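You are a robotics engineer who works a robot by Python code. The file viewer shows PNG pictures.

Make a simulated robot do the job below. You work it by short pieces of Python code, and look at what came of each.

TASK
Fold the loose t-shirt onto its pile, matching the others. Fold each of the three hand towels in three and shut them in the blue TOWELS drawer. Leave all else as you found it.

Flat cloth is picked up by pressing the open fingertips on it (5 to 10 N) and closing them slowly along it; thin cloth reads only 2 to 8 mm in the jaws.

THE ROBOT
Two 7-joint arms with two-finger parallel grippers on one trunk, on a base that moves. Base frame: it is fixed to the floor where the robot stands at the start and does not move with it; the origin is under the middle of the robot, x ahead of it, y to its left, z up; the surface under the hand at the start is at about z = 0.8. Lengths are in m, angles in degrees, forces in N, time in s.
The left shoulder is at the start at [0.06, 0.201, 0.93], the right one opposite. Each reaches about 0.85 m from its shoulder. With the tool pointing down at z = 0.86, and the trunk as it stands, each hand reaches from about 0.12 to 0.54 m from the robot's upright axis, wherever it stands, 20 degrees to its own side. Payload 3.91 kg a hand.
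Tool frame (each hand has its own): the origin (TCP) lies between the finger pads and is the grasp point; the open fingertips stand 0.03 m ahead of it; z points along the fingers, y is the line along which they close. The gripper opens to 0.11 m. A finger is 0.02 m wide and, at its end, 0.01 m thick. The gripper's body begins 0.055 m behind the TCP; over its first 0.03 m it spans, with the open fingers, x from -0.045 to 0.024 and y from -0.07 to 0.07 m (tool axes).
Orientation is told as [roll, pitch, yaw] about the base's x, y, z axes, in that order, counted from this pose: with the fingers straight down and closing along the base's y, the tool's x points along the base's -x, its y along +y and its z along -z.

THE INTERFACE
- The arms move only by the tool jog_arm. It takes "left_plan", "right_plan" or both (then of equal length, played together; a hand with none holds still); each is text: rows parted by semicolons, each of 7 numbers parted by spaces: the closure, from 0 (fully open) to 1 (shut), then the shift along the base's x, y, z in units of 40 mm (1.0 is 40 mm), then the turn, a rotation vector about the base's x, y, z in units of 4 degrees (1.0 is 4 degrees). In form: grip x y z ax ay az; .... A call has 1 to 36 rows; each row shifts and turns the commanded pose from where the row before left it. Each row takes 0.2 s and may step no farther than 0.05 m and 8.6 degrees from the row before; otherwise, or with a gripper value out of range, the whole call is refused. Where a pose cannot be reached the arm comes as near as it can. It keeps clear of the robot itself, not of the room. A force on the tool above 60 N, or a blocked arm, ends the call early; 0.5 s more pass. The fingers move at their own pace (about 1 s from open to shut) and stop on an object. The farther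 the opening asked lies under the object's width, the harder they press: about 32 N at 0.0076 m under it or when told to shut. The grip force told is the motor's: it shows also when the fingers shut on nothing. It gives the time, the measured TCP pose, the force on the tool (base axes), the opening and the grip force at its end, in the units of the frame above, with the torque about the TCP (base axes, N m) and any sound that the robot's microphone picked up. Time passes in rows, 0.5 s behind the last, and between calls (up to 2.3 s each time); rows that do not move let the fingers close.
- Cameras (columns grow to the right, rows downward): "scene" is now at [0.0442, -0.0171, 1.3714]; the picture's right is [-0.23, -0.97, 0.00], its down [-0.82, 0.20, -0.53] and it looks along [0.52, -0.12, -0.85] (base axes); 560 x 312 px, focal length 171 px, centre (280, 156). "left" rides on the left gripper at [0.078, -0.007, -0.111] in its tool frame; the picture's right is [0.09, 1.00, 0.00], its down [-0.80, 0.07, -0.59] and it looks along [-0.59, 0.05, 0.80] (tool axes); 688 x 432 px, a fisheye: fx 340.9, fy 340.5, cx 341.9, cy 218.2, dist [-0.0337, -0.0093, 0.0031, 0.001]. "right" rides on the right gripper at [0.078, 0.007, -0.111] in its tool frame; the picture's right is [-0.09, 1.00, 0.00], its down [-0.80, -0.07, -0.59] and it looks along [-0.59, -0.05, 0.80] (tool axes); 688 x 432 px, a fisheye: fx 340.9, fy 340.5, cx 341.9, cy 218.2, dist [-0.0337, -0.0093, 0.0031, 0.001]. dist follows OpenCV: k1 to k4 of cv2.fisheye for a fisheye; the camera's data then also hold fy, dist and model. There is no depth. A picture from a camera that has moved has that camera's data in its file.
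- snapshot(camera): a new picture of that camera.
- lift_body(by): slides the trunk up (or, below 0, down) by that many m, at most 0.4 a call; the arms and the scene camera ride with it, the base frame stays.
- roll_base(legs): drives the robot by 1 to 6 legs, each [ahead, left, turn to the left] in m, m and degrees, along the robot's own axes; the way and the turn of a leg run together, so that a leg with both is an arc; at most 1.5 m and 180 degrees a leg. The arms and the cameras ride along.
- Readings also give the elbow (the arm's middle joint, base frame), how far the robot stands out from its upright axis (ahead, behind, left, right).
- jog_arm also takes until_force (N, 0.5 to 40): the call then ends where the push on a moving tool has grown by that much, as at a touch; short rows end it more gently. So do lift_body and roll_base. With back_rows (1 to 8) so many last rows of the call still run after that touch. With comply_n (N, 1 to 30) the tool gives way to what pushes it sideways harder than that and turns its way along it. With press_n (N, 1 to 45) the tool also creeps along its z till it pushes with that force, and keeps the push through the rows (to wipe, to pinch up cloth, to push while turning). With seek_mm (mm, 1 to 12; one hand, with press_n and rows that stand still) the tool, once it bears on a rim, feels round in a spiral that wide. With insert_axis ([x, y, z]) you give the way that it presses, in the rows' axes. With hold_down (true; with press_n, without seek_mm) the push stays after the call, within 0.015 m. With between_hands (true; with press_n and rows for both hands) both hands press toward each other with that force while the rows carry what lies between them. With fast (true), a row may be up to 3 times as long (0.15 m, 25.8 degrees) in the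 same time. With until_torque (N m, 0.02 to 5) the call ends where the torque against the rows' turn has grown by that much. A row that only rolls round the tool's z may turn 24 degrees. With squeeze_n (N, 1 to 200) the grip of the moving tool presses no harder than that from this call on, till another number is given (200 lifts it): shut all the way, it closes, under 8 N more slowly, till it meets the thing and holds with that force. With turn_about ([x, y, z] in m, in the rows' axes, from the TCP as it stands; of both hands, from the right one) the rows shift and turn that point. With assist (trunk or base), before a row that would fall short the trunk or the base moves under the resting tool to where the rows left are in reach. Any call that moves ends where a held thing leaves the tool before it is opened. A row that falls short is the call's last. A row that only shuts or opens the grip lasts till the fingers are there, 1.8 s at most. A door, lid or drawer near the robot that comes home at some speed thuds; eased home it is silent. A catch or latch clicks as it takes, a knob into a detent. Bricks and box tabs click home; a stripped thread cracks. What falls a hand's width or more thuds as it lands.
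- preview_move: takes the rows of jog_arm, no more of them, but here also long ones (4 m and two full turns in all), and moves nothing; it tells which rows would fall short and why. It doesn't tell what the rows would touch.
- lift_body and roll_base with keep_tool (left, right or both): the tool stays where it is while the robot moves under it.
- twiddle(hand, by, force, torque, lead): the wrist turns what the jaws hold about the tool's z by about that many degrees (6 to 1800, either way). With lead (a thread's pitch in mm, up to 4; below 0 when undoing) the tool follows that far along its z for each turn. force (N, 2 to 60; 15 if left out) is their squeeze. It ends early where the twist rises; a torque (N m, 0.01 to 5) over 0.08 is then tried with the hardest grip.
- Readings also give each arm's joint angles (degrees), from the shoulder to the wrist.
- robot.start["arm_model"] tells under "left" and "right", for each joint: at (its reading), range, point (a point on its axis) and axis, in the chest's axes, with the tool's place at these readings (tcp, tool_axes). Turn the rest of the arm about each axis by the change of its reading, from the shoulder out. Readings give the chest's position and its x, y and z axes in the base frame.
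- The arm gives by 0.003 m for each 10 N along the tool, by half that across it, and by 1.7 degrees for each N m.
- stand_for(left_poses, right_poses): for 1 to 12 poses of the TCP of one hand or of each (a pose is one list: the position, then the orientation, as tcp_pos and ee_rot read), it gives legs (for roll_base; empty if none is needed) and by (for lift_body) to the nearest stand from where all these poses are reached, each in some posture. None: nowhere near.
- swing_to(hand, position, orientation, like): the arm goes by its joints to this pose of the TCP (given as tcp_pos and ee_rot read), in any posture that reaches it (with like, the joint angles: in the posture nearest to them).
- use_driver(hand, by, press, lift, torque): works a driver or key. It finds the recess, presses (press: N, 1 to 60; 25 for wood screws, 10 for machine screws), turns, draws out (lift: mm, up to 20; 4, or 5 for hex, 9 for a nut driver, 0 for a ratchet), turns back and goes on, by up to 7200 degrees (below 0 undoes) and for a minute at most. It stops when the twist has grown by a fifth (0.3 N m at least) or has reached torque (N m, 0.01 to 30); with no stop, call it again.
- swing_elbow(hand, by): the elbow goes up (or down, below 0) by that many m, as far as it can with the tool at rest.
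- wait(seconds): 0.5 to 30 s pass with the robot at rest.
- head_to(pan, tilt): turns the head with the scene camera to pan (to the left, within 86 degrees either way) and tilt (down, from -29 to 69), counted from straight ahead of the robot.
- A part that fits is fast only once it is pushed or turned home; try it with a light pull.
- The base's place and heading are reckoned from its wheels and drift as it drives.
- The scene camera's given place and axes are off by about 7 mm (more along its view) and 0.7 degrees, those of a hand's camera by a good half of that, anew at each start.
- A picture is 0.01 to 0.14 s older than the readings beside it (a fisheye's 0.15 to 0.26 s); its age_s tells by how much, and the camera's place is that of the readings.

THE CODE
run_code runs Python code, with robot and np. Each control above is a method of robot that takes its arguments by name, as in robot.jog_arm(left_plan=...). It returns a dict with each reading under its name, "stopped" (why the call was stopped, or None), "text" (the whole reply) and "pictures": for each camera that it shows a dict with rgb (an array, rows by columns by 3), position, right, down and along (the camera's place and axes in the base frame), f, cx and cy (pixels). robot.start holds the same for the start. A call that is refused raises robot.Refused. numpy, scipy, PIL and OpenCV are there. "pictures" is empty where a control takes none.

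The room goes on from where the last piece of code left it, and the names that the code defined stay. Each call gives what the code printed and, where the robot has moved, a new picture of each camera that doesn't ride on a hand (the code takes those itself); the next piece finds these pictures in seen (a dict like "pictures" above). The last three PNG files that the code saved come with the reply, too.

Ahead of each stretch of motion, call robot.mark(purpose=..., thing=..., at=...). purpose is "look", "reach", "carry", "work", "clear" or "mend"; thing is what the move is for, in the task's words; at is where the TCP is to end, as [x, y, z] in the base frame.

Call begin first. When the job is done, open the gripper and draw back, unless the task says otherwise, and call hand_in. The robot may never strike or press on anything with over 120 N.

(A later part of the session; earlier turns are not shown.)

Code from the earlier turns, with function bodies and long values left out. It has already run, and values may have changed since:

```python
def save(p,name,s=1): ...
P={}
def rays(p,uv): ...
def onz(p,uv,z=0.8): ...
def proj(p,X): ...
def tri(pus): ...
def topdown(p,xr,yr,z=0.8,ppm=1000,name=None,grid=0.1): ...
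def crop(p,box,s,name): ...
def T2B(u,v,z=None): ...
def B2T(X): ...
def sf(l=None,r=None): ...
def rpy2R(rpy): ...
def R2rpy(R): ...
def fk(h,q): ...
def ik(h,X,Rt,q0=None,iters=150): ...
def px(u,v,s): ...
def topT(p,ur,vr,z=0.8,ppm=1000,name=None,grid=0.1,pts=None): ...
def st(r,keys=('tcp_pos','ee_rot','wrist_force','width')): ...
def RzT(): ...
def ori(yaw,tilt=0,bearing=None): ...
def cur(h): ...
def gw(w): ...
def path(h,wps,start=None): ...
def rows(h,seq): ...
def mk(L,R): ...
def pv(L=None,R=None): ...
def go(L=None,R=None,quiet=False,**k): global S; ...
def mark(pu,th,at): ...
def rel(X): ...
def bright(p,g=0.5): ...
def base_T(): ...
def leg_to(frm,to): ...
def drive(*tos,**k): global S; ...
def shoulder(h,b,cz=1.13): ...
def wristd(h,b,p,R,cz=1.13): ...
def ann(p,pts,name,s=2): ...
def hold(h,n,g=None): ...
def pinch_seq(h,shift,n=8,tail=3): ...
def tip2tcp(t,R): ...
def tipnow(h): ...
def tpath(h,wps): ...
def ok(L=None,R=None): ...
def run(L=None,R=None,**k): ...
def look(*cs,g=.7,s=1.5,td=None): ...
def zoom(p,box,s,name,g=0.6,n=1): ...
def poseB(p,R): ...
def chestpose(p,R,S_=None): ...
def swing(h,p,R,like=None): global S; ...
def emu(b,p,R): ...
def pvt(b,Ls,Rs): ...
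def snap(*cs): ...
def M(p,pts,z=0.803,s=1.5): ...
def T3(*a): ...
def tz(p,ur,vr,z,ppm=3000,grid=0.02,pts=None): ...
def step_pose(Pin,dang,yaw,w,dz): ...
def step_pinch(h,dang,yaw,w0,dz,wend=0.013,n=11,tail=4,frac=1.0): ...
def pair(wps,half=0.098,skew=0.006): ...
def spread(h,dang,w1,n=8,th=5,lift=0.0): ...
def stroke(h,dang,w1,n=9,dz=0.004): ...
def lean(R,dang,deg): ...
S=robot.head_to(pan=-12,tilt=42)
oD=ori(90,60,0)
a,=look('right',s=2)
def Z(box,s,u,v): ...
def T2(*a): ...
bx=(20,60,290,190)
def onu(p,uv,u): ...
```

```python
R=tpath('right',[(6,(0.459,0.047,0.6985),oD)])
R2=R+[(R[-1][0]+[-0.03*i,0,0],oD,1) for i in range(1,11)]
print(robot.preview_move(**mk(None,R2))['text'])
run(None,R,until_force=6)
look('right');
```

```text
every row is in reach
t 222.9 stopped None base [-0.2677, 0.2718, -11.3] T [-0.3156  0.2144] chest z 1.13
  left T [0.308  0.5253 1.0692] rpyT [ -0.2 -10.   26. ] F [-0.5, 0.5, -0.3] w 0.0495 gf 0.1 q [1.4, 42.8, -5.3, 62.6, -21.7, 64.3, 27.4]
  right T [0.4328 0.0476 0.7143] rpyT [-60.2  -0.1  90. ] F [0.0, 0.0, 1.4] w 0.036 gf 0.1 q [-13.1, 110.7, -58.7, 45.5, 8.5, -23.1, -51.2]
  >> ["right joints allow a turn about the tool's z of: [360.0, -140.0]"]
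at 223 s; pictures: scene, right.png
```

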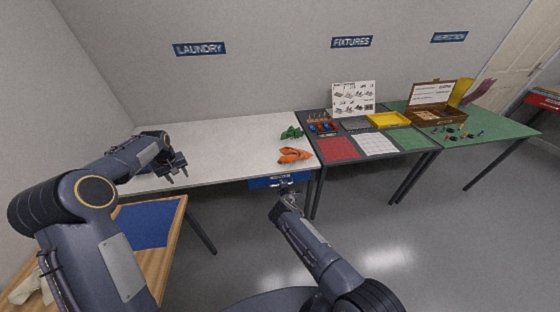

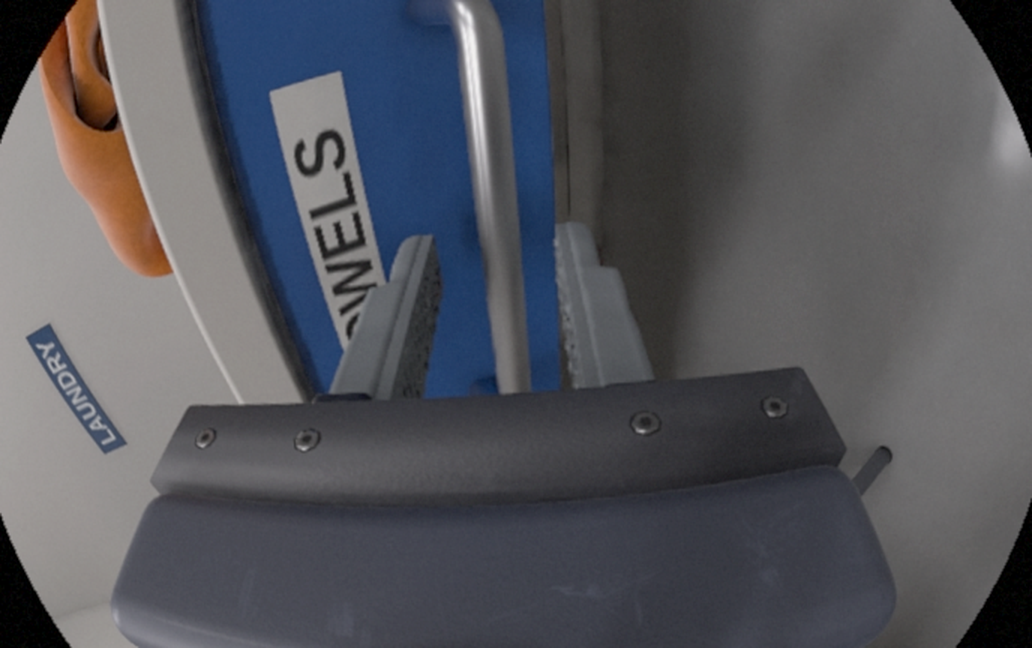

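```python
mark('work','blue TOWELS drawer',(0.17,0.048,0.712))
p,Rr=cur('right'); q=p+[-0.001,0,-0.0017]
go(None,[(q,Rr,0.8),(q,Rr,1),(q,Rr,1),(q,Rr,1),(q,Rr,1)])
p,Rr=cur('right')
R=path('right',[(2,p+[-0.008,0,0]),(13,p+[-0.172,0.002,0]),(15,p+[-0.18,0.002,0])])
go(None,R,comply_n=8)
look('scene','left');
```

```text
t 224.4 stopped None base [-0.2677, 0.2718, -11.3] T [-0.3156  0.2144] chest z 1.13
  left T [0.308  0.5253 1.0692] rpyT [ -0.2 -10.1  26. ] F [-0.3, 0.4, -0.3] w 0.0495 gf 0.1 q [1.4, 42.8, -5.3, 62.6, -21.7, 64.3, 27.4]
  right T [0.4327 0.0468 0.7125] rpyT [-60.2  -0.2  90. ] F [1.1, -0.8, 2.8] w 0.0119 gf 32.2 q [-12.8, 110.9, -58.7, 45.1, 8.7, -23.1, -51.3]
  >> ["right joints allow a turn about the tool's z of: [360.0, -140.0]"]
t 227.9 stopped None base [-0.2677, 0.2718, -11.3] T [-0.3156  0.2144] chest z 1.13
  left T [0.308  0.5257 1.0691] rpyT [ -0.3 -10.   26. ] F [0.2, 0.5, 0.0] w 0.0495 gf 0.1 q [1.4, 42.8, -5.3, 62.6, -21.7, 64.3, 27.4]
  right T [0.2533 0.0513 0.7126] rpyT [-60.5  -0.4  90.2] F [4.0, 2.6, 2.5] w 0.0119 gf 32.1 q [-31.7, 111.0, -49.9, 90.4, 16.5, -54.7, -49.5]
  >> ["right joints allow a turn about the tool's z of: [360.0, -130.0]"]
at 228 s; pictures: scene, scene.png, left.png
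```

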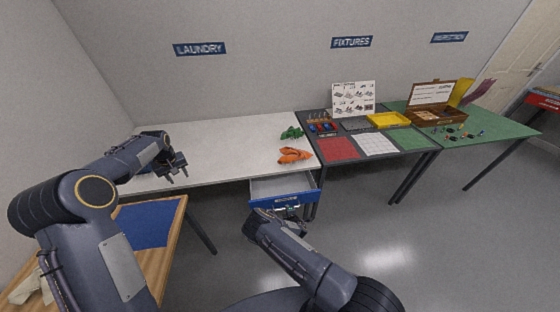

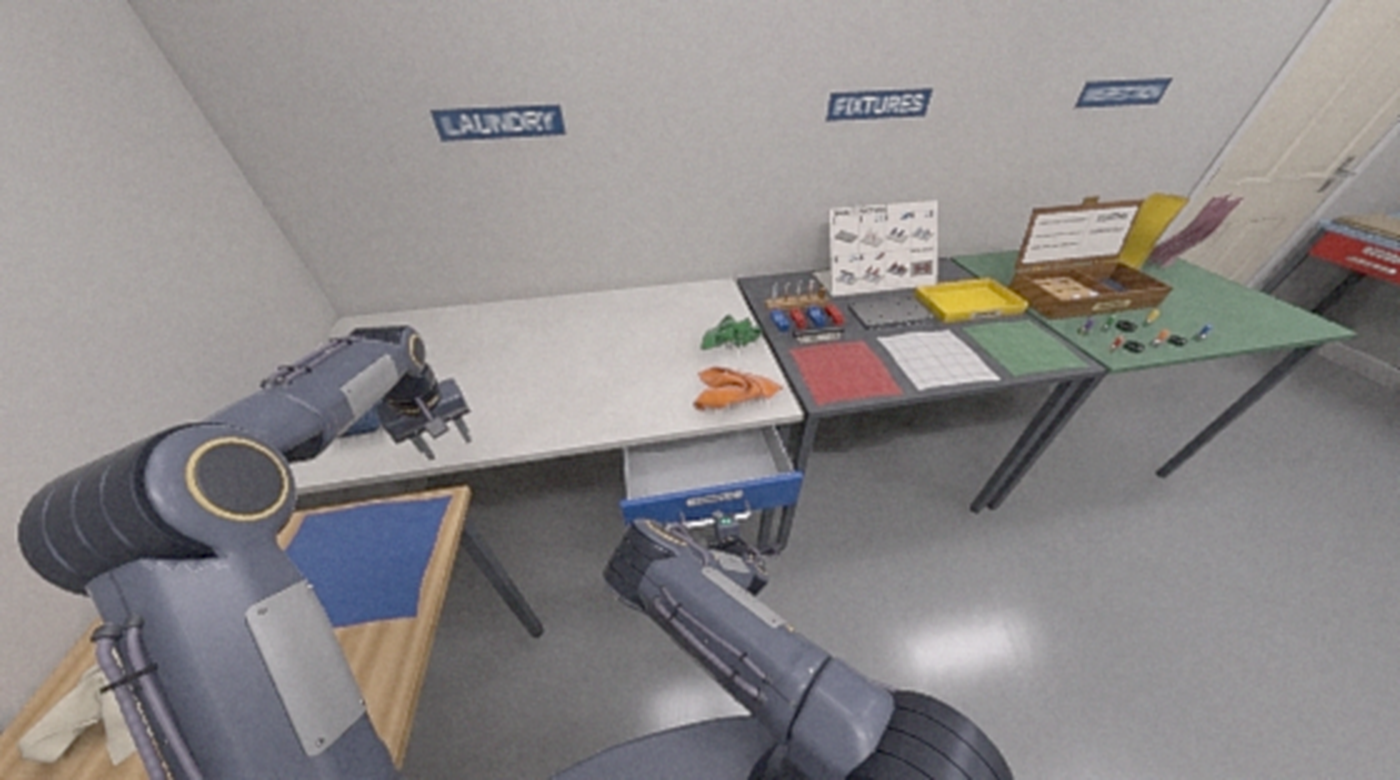

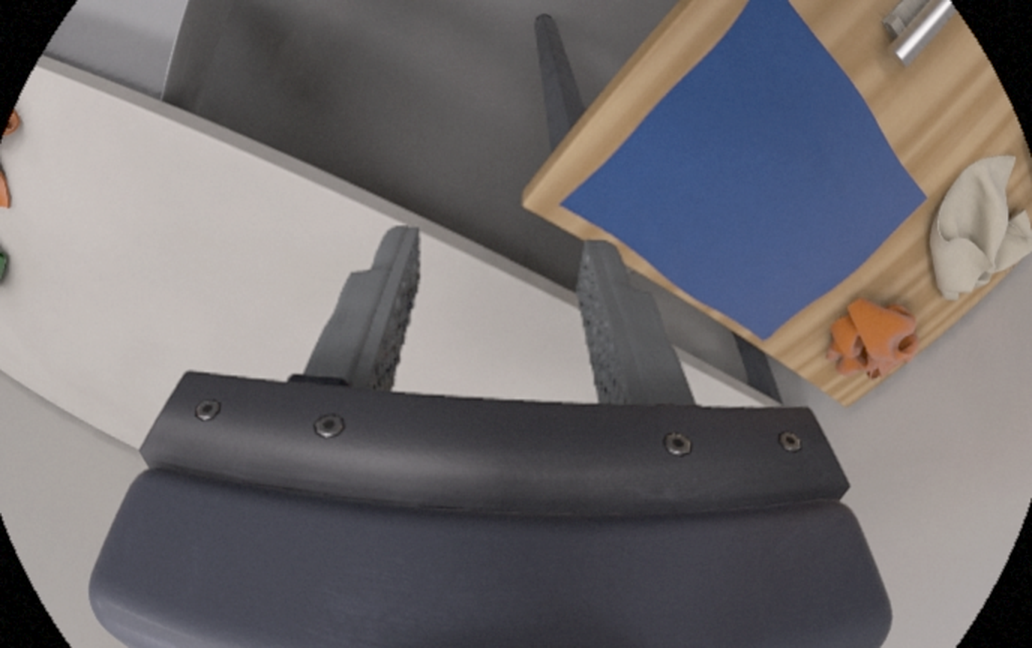

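```python
p,Rr=cur('right')
R=path('right',[(12,p+[-0.14,0.003,0])])
run(None,R,until_force=8)
look('scene');
```

```text
t 233.9 stopped None base [-0.2677, 0.2718, -11.3] T [-0.3156  0.2144] chest z 1.1287
  left T [0.3079 0.526  1.069 ] rpyT [ -0.3 -10.   26. ] F [-0.2, 0.3, -0.3] w 0.0495 gf 0.1 q [1.3, 42.8, -5.3, 62.4, -21.7, 64.5, 27.4]
  right T [0.1133 0.055  0.713 ] rpyT [-60.4  -0.4  90.2] F [4.0, 5.7, 2.1] w 0.0119 gf 31.8 q [-27.7, 108.7, -31.7, 110.8, 20.7, -81.2, -62.7]
  >> ["right joints allow a turn about the tool's z of: [350.0, -120.0]"]
at 234 s; pictures: scene, scene.png
```

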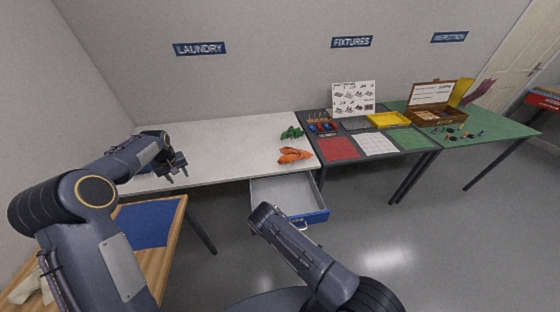

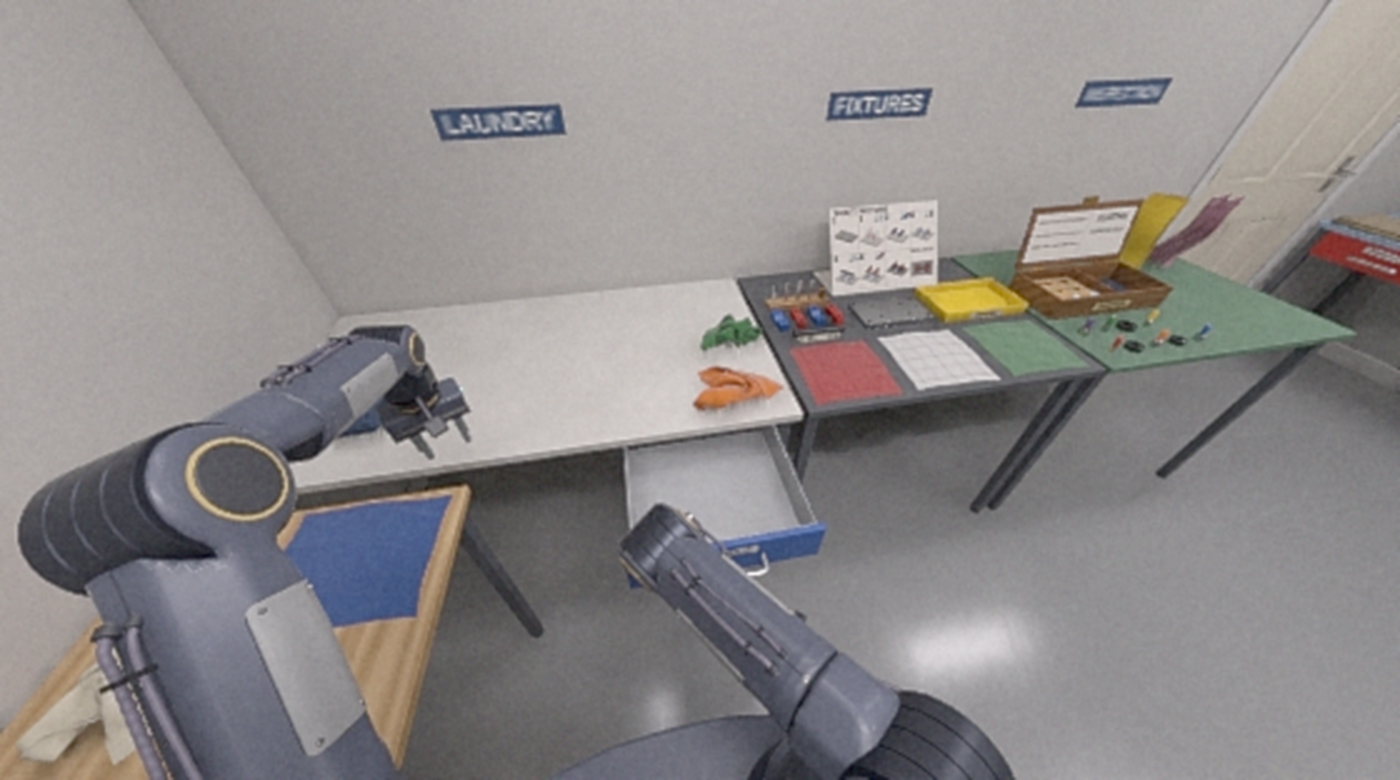

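```python
sc=P['scene_']
topT(bright(sc,.8),(0.35,1.35),(-1.5,0.3),z=0.8,ppm=850,name='td.png')
topT(bright(P['right4'],.8),(0.42,1.0),(-1.0,0.1),z=0.8,ppm=1300,name='td2.png')
topT(bright(P['lD0'],.8),(-0.1,0.5),(0.55,1.25),z=0.79,ppm=1500,name='c1.png');
```

```text
at 234 s; pictures: td.png, td2.png, c1.png
```

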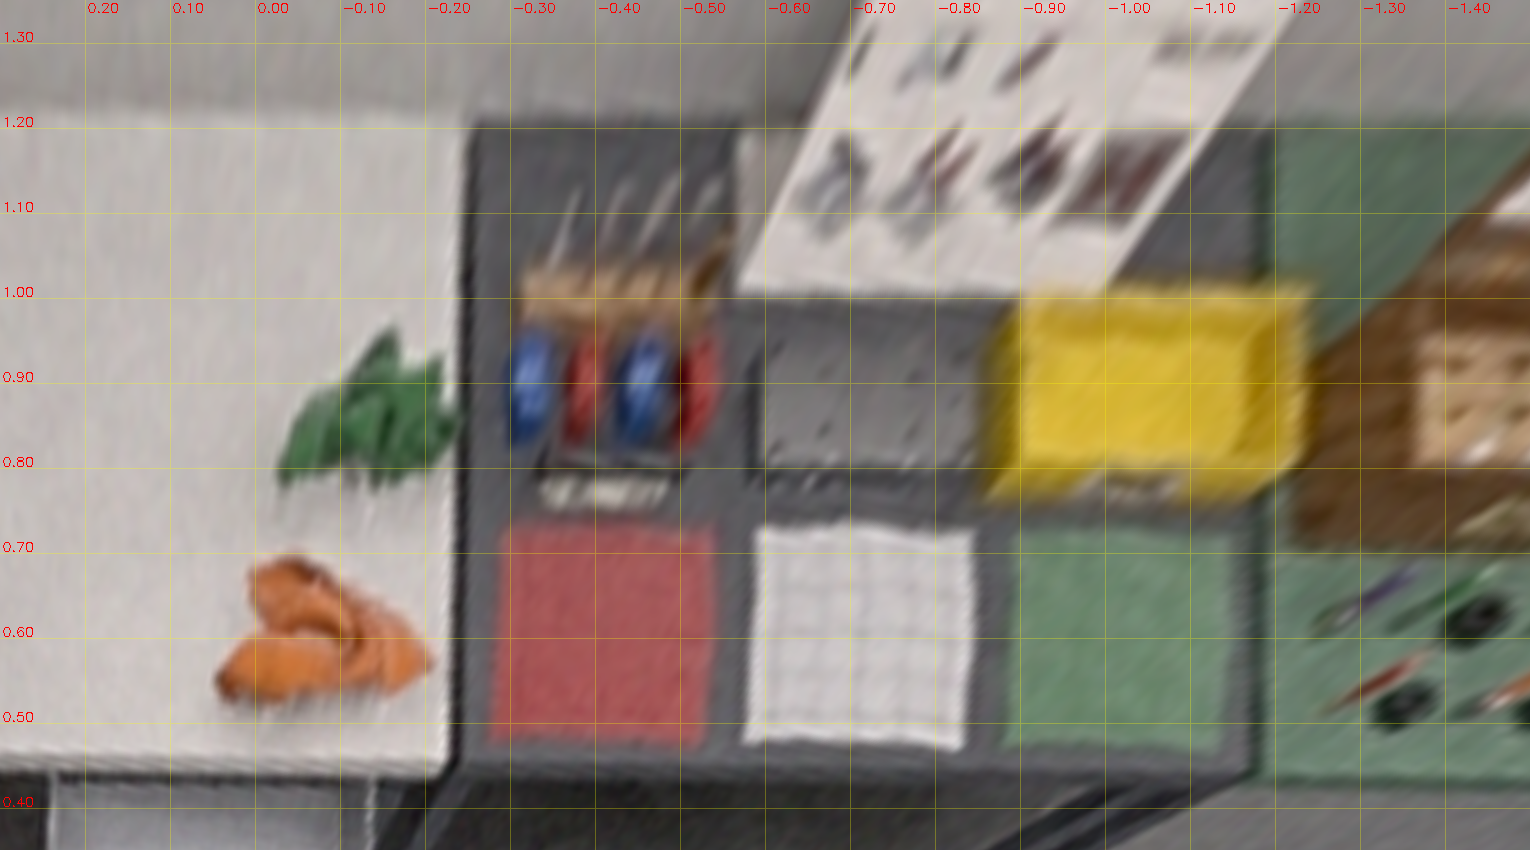

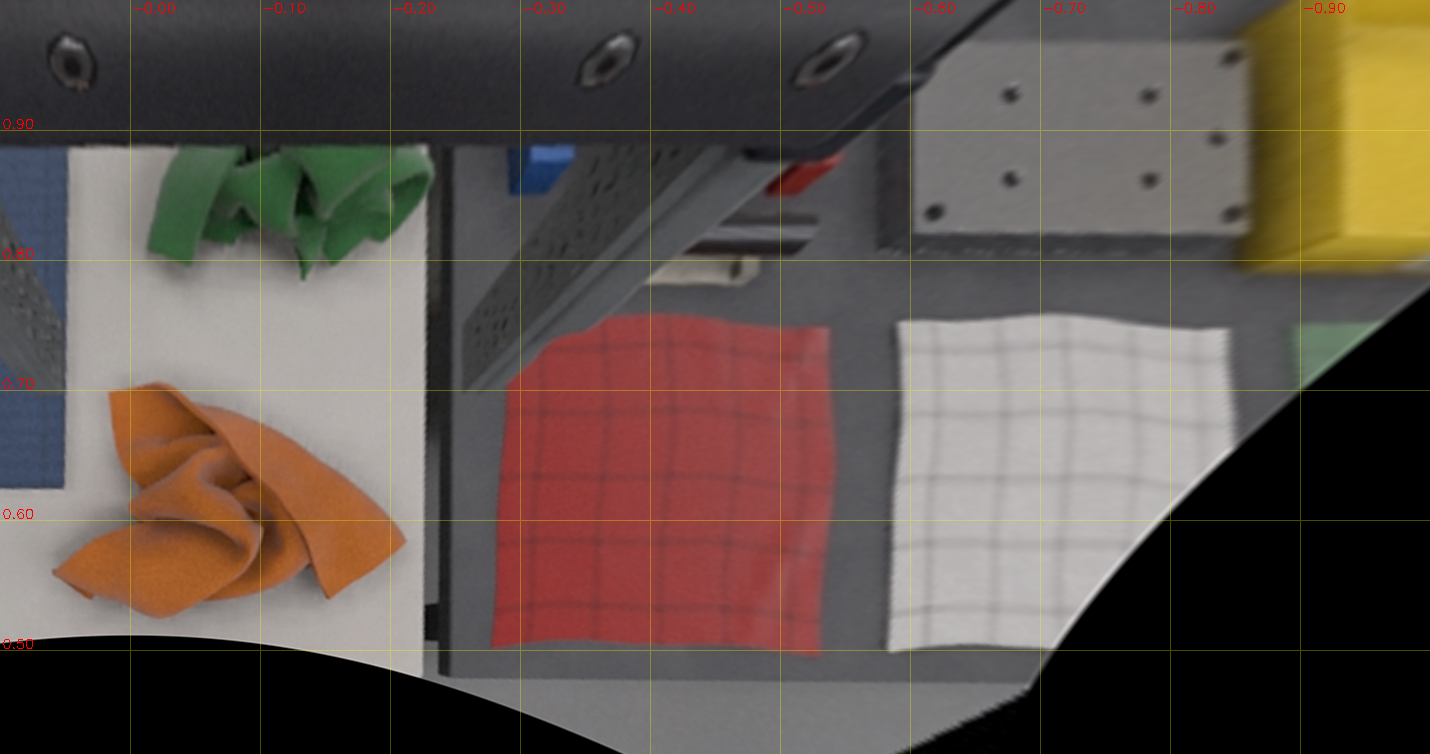

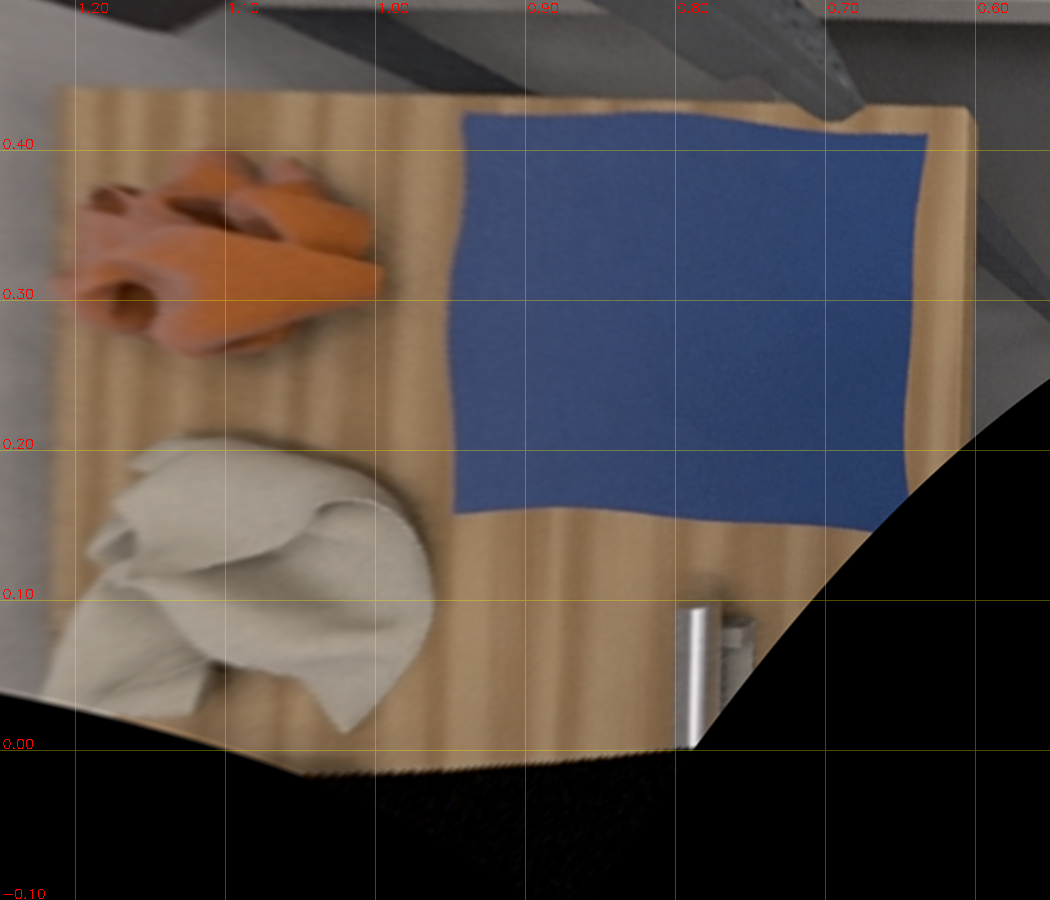

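```python
robot.mark(purpose='look',thing='three hand towels',at=S['right_tcp_pos'])
S=robot.head_to(pan=-86,tilt=22)
def avg(c,n=6):
    ps=[snap(c)[0] for _ in range(n)]; p=dict(ps[0]); p['rgb']=np.mean([q['rgb'] for q in ps],0).round().astype(np.uint8); return p
P['sR']=avg('scene'); save(P['sR'],'c1.png',3)
S=robot.head_to(pan=86,tilt=35)
P['sL']=avg('scene'); save(P['sL'],'c2.png',3)
```

```text
at 239 s; pictures: scene, c1.png, c2.png
```

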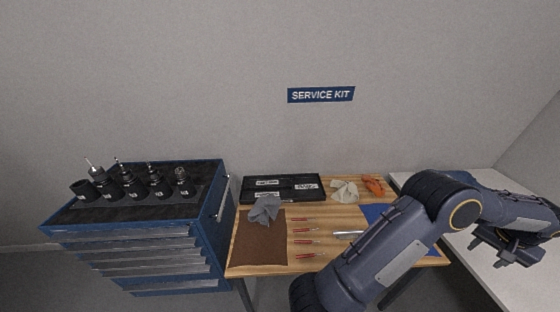

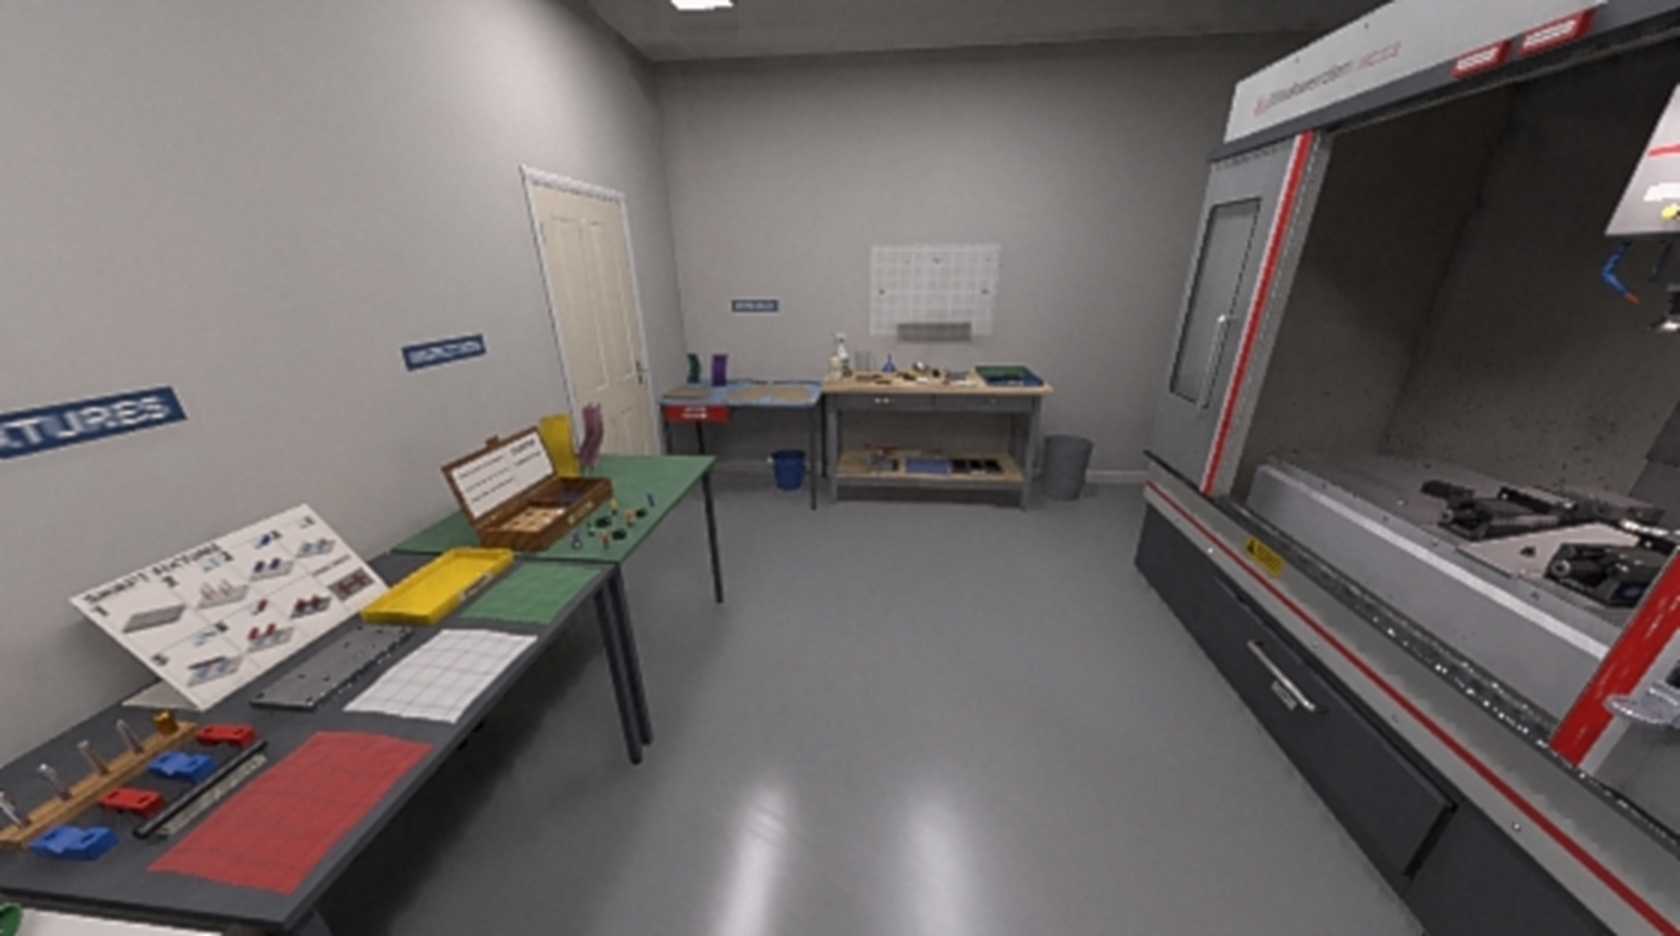

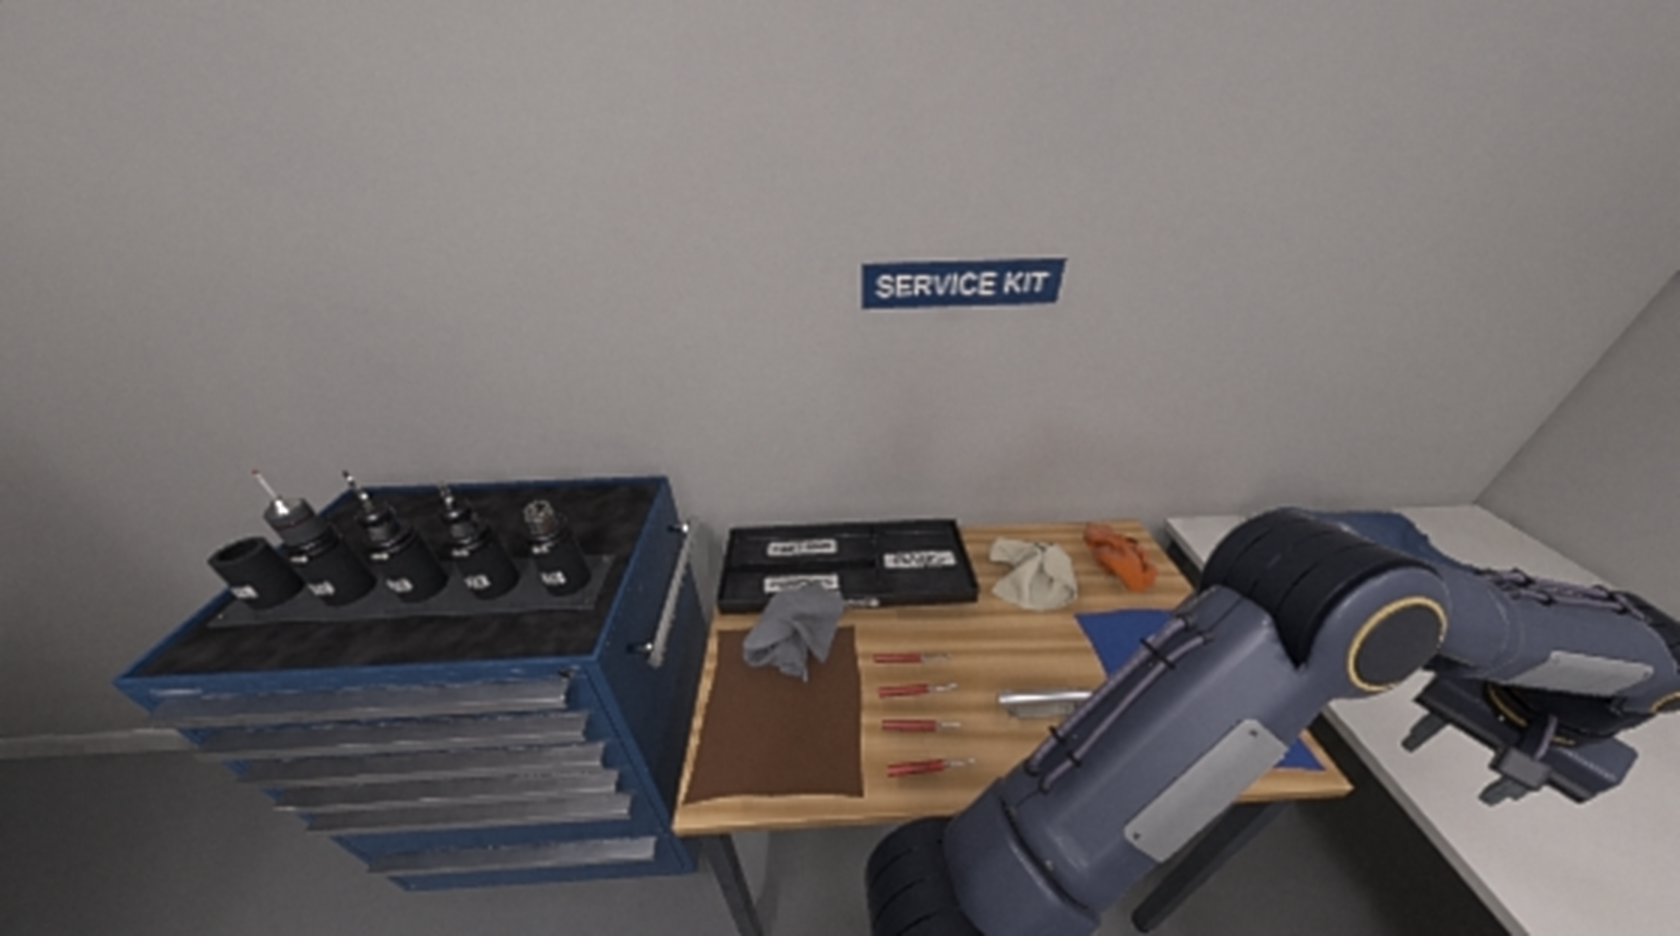

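```python
zoom(P['sR'],(212,92,292,172),12,'c1.png',g=1.0)
zoom(P['s3'],(345,0,455,80),11,'c2.png',g=1.0)
print('machine foot',M(P['sR'],[(1135,565),(1300,775),(1420,925)],0.0,3))
print('far table legs',M(P['sR'],[(814,508),(832,500),(1027,510)],0.0,3),'top',M(P['sR'],[(662,404),(815,404),(822,381),(675,383)],0.8,3))
print('green table leg',M(P['sR'],[(720,600),(637,762)],0.0,3))
topT(P['sR'],(-0.3,1.3),(-5,-3),z=0.8,ppm=500,name='td.png',grid=0.25);
```

```text
machine foot [[-1.8745 -2.5524  0.    ]
 [-1.8288 -1.2266  0.    ]
 [-1.8195 -0.7952  0.    ]]
far table legs [[ 0.0759 -3.16    0.    ]
 [-0.0413 -3.3025  0.    ]
 [-1.4385 -3.2387  0.    ]] top [[ 1.     -2.9465  0.8   ]
 [ 0.0395 -3.0212  0.8   ]
 [ 0.065  -3.7018  0.8   ]
 [ 1.1418 -3.5463  0.8   ]]
green table leg [[ 0.4373 -2.0521  0.    ]
 [ 0.4607 -1.1157  0.    ]]
at 239 s; pictures: c1.png, c2.png, td.png
```

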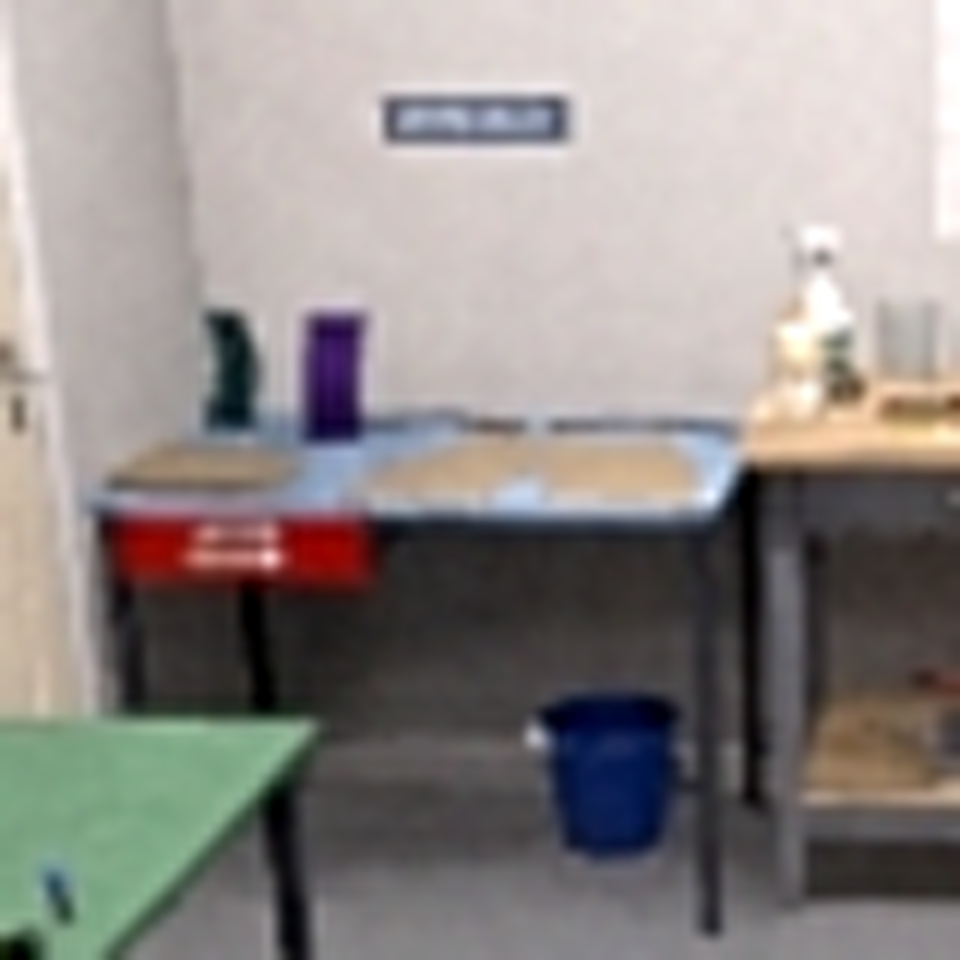

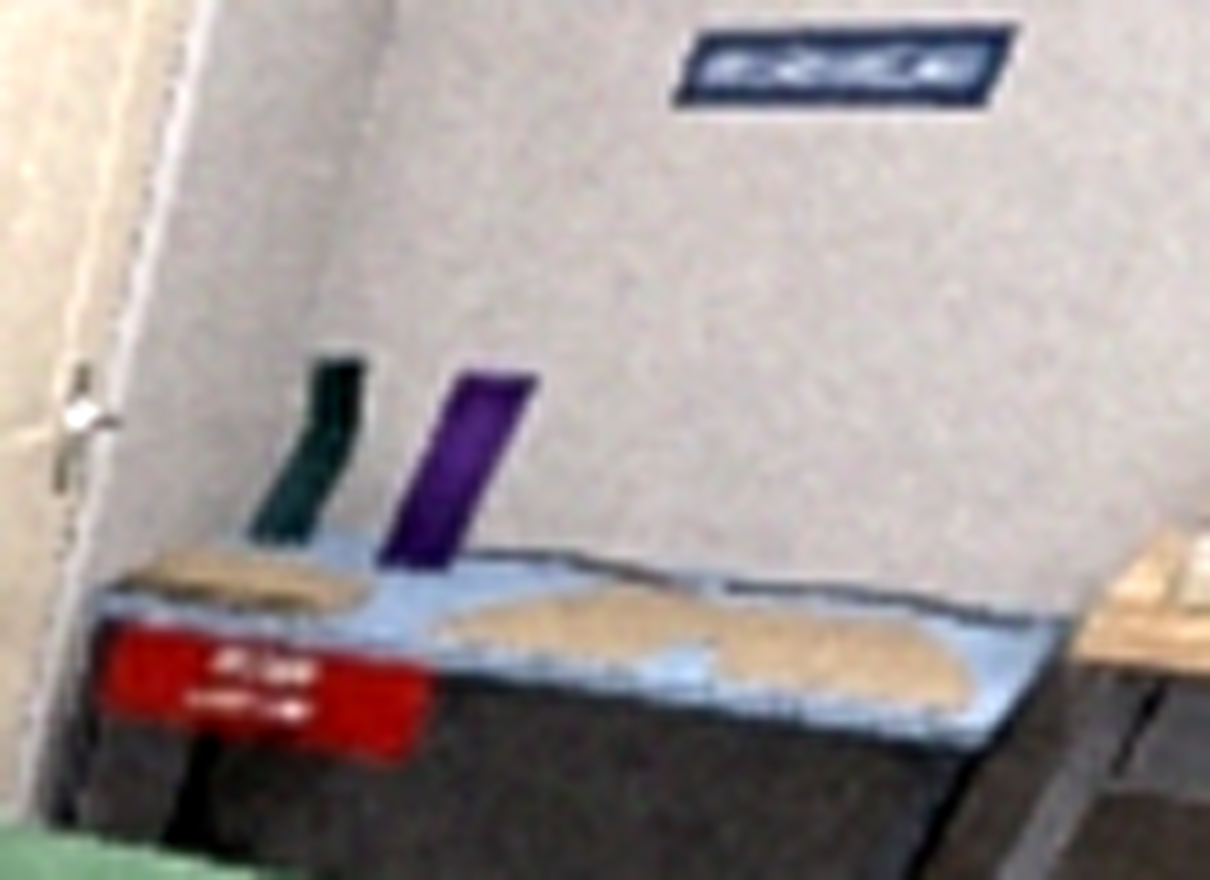

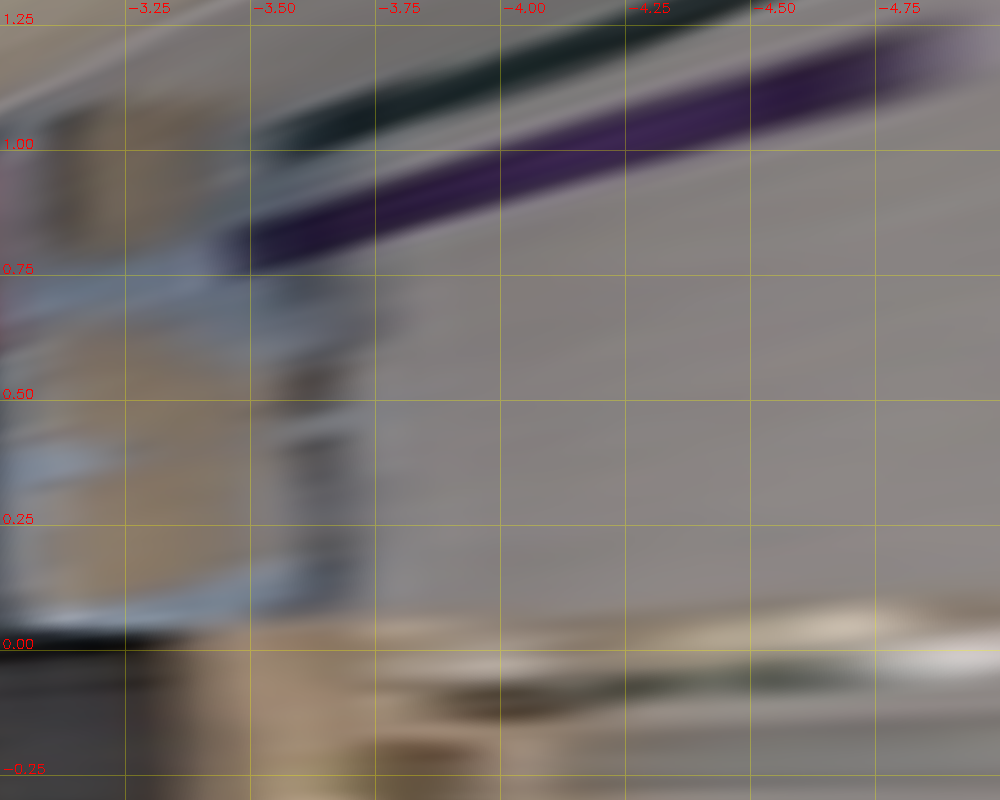

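```python
import inspect
print(st() if callable(st) else st)
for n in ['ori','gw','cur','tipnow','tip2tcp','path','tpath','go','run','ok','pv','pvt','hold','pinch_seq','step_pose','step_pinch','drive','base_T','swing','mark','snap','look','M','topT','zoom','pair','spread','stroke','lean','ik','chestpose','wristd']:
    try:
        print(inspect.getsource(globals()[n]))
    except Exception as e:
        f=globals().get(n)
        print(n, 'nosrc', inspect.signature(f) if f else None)
```

```text
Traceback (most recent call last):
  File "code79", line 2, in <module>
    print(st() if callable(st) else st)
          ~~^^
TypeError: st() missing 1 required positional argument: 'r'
at 239 s; pictures: none, as the robot has not moved
```

```python
import inspect
try: st(S)
except Exception as e: print(e)
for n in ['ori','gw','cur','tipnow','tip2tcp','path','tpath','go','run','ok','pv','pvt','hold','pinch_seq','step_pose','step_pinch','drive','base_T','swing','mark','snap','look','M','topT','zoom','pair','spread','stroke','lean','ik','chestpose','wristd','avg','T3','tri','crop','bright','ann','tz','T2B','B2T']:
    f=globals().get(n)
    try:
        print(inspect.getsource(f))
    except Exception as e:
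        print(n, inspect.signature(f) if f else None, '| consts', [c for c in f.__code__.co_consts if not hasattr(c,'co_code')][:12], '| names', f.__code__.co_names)
print(S.keys())
print(S['text'])
```

```text
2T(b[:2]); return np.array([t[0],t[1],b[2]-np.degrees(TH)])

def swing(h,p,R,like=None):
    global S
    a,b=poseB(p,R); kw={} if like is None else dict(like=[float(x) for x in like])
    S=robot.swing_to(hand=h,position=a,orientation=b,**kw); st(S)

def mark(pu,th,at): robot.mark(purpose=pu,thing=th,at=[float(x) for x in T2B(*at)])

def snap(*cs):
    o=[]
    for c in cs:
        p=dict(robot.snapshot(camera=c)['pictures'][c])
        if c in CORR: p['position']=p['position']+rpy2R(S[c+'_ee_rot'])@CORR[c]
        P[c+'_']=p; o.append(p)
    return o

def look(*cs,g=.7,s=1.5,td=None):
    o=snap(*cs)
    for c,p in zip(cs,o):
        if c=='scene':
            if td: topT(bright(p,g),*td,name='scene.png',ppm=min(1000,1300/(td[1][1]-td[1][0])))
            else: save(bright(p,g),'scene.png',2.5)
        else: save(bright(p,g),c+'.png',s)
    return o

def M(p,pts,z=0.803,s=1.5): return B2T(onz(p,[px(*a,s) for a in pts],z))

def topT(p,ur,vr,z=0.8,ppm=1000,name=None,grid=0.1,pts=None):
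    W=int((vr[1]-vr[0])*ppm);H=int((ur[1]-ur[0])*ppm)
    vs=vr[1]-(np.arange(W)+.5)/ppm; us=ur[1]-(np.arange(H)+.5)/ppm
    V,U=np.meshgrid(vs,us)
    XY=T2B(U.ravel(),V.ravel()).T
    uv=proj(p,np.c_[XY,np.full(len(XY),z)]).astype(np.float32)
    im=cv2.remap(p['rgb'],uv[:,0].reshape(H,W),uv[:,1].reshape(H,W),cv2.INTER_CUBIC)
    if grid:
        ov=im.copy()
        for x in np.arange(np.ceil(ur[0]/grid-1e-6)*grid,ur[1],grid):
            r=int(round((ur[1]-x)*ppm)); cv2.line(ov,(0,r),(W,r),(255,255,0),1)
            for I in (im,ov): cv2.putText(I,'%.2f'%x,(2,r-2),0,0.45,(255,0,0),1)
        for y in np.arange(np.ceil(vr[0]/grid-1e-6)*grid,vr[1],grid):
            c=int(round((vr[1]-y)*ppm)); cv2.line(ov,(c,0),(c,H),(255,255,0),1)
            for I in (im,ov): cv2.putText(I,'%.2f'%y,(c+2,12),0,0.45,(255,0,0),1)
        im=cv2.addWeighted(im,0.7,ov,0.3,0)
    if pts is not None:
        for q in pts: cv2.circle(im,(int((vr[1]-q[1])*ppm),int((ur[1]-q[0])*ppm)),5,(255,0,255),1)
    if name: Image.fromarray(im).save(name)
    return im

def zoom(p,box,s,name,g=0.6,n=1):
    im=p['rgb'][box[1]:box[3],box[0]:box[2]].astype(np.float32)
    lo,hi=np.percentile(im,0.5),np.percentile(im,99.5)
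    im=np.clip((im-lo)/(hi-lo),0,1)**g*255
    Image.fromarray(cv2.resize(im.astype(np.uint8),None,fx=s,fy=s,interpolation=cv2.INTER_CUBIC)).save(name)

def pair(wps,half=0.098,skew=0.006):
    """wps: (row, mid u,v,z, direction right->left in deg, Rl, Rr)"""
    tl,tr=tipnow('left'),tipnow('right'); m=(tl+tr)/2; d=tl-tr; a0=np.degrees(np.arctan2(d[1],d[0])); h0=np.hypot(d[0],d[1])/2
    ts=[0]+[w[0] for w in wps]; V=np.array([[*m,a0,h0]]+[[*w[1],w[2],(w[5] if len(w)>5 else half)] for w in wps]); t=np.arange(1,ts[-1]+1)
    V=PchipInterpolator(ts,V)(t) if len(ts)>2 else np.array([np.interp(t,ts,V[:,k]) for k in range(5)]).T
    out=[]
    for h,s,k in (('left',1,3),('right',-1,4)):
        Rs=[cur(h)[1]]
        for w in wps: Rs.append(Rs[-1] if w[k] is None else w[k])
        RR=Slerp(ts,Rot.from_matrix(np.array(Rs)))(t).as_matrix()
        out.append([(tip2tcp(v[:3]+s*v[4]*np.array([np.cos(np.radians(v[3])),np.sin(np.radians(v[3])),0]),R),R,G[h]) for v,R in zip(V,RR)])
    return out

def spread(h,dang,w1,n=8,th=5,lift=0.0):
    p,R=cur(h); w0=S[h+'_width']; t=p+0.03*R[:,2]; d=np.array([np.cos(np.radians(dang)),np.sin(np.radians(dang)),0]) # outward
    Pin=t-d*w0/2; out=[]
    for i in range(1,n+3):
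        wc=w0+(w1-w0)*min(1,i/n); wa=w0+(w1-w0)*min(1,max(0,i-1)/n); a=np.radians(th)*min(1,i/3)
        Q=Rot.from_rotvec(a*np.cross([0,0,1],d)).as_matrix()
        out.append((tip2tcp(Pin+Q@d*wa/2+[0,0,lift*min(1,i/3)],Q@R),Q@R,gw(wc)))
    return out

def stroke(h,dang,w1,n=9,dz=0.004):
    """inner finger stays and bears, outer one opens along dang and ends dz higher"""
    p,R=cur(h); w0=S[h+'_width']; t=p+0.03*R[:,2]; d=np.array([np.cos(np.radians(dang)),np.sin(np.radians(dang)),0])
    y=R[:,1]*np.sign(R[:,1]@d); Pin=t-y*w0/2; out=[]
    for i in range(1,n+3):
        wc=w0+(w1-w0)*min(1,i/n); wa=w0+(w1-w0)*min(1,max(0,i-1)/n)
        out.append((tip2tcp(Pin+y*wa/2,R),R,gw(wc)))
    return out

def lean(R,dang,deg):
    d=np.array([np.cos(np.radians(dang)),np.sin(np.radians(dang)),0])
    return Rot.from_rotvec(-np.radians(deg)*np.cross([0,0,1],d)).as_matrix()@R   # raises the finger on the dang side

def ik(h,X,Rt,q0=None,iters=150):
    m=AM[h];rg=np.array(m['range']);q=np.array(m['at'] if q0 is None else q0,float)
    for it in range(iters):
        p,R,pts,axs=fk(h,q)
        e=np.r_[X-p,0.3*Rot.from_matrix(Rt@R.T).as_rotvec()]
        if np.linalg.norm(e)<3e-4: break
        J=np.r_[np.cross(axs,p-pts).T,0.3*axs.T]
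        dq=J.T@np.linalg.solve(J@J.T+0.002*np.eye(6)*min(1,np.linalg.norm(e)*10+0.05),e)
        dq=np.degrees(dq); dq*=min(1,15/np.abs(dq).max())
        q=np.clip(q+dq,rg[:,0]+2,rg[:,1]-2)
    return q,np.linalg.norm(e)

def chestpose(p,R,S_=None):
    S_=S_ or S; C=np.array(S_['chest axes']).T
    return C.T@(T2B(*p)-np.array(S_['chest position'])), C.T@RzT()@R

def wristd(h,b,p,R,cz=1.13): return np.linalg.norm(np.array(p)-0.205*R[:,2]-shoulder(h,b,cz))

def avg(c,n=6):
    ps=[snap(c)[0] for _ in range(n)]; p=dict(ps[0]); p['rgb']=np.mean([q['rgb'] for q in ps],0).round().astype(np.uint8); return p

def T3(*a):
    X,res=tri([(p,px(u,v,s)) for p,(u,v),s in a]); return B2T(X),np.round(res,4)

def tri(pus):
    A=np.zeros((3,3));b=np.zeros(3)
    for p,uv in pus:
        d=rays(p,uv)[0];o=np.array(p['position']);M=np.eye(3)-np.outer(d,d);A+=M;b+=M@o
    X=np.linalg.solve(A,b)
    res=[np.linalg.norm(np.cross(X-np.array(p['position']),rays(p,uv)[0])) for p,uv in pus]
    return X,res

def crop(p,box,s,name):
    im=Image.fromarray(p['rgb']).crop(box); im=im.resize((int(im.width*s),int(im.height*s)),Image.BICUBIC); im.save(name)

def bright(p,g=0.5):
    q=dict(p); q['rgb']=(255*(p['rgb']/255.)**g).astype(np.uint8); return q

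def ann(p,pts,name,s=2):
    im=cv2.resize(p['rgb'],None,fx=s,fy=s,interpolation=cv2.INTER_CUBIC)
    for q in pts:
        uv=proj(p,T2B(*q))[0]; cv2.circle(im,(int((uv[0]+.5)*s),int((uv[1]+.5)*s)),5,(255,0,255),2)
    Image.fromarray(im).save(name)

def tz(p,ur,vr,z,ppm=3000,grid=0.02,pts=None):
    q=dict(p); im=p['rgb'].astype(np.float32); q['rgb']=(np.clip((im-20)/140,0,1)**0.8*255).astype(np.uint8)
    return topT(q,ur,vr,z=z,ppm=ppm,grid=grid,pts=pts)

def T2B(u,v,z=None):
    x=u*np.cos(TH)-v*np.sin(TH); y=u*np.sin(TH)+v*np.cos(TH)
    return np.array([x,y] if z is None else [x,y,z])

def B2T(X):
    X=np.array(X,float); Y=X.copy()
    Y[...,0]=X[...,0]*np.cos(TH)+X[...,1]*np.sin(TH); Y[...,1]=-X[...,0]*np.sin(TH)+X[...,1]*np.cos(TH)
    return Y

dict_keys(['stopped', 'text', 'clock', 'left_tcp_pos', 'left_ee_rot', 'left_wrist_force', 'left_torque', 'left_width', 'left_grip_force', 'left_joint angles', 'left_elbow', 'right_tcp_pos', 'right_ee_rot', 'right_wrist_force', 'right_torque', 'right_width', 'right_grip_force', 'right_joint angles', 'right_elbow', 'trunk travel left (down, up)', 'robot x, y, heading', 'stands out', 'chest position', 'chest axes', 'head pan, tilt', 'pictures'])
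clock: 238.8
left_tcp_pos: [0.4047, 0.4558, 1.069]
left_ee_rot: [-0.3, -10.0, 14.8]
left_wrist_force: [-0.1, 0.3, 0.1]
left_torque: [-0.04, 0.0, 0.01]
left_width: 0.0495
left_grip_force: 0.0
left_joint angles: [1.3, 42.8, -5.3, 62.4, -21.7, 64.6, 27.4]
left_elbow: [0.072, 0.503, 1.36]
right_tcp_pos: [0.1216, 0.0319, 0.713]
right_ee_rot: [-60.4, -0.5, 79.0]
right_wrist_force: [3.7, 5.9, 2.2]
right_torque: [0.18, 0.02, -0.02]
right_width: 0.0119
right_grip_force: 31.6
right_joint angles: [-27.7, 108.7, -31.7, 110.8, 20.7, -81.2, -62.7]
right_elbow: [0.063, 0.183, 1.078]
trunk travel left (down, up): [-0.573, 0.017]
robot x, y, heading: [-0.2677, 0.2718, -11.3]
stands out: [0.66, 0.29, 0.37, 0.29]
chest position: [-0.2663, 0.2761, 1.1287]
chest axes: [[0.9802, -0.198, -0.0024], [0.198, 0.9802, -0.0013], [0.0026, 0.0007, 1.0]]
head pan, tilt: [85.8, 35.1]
at 239 s; pictures: none, as the robot has not moved
```

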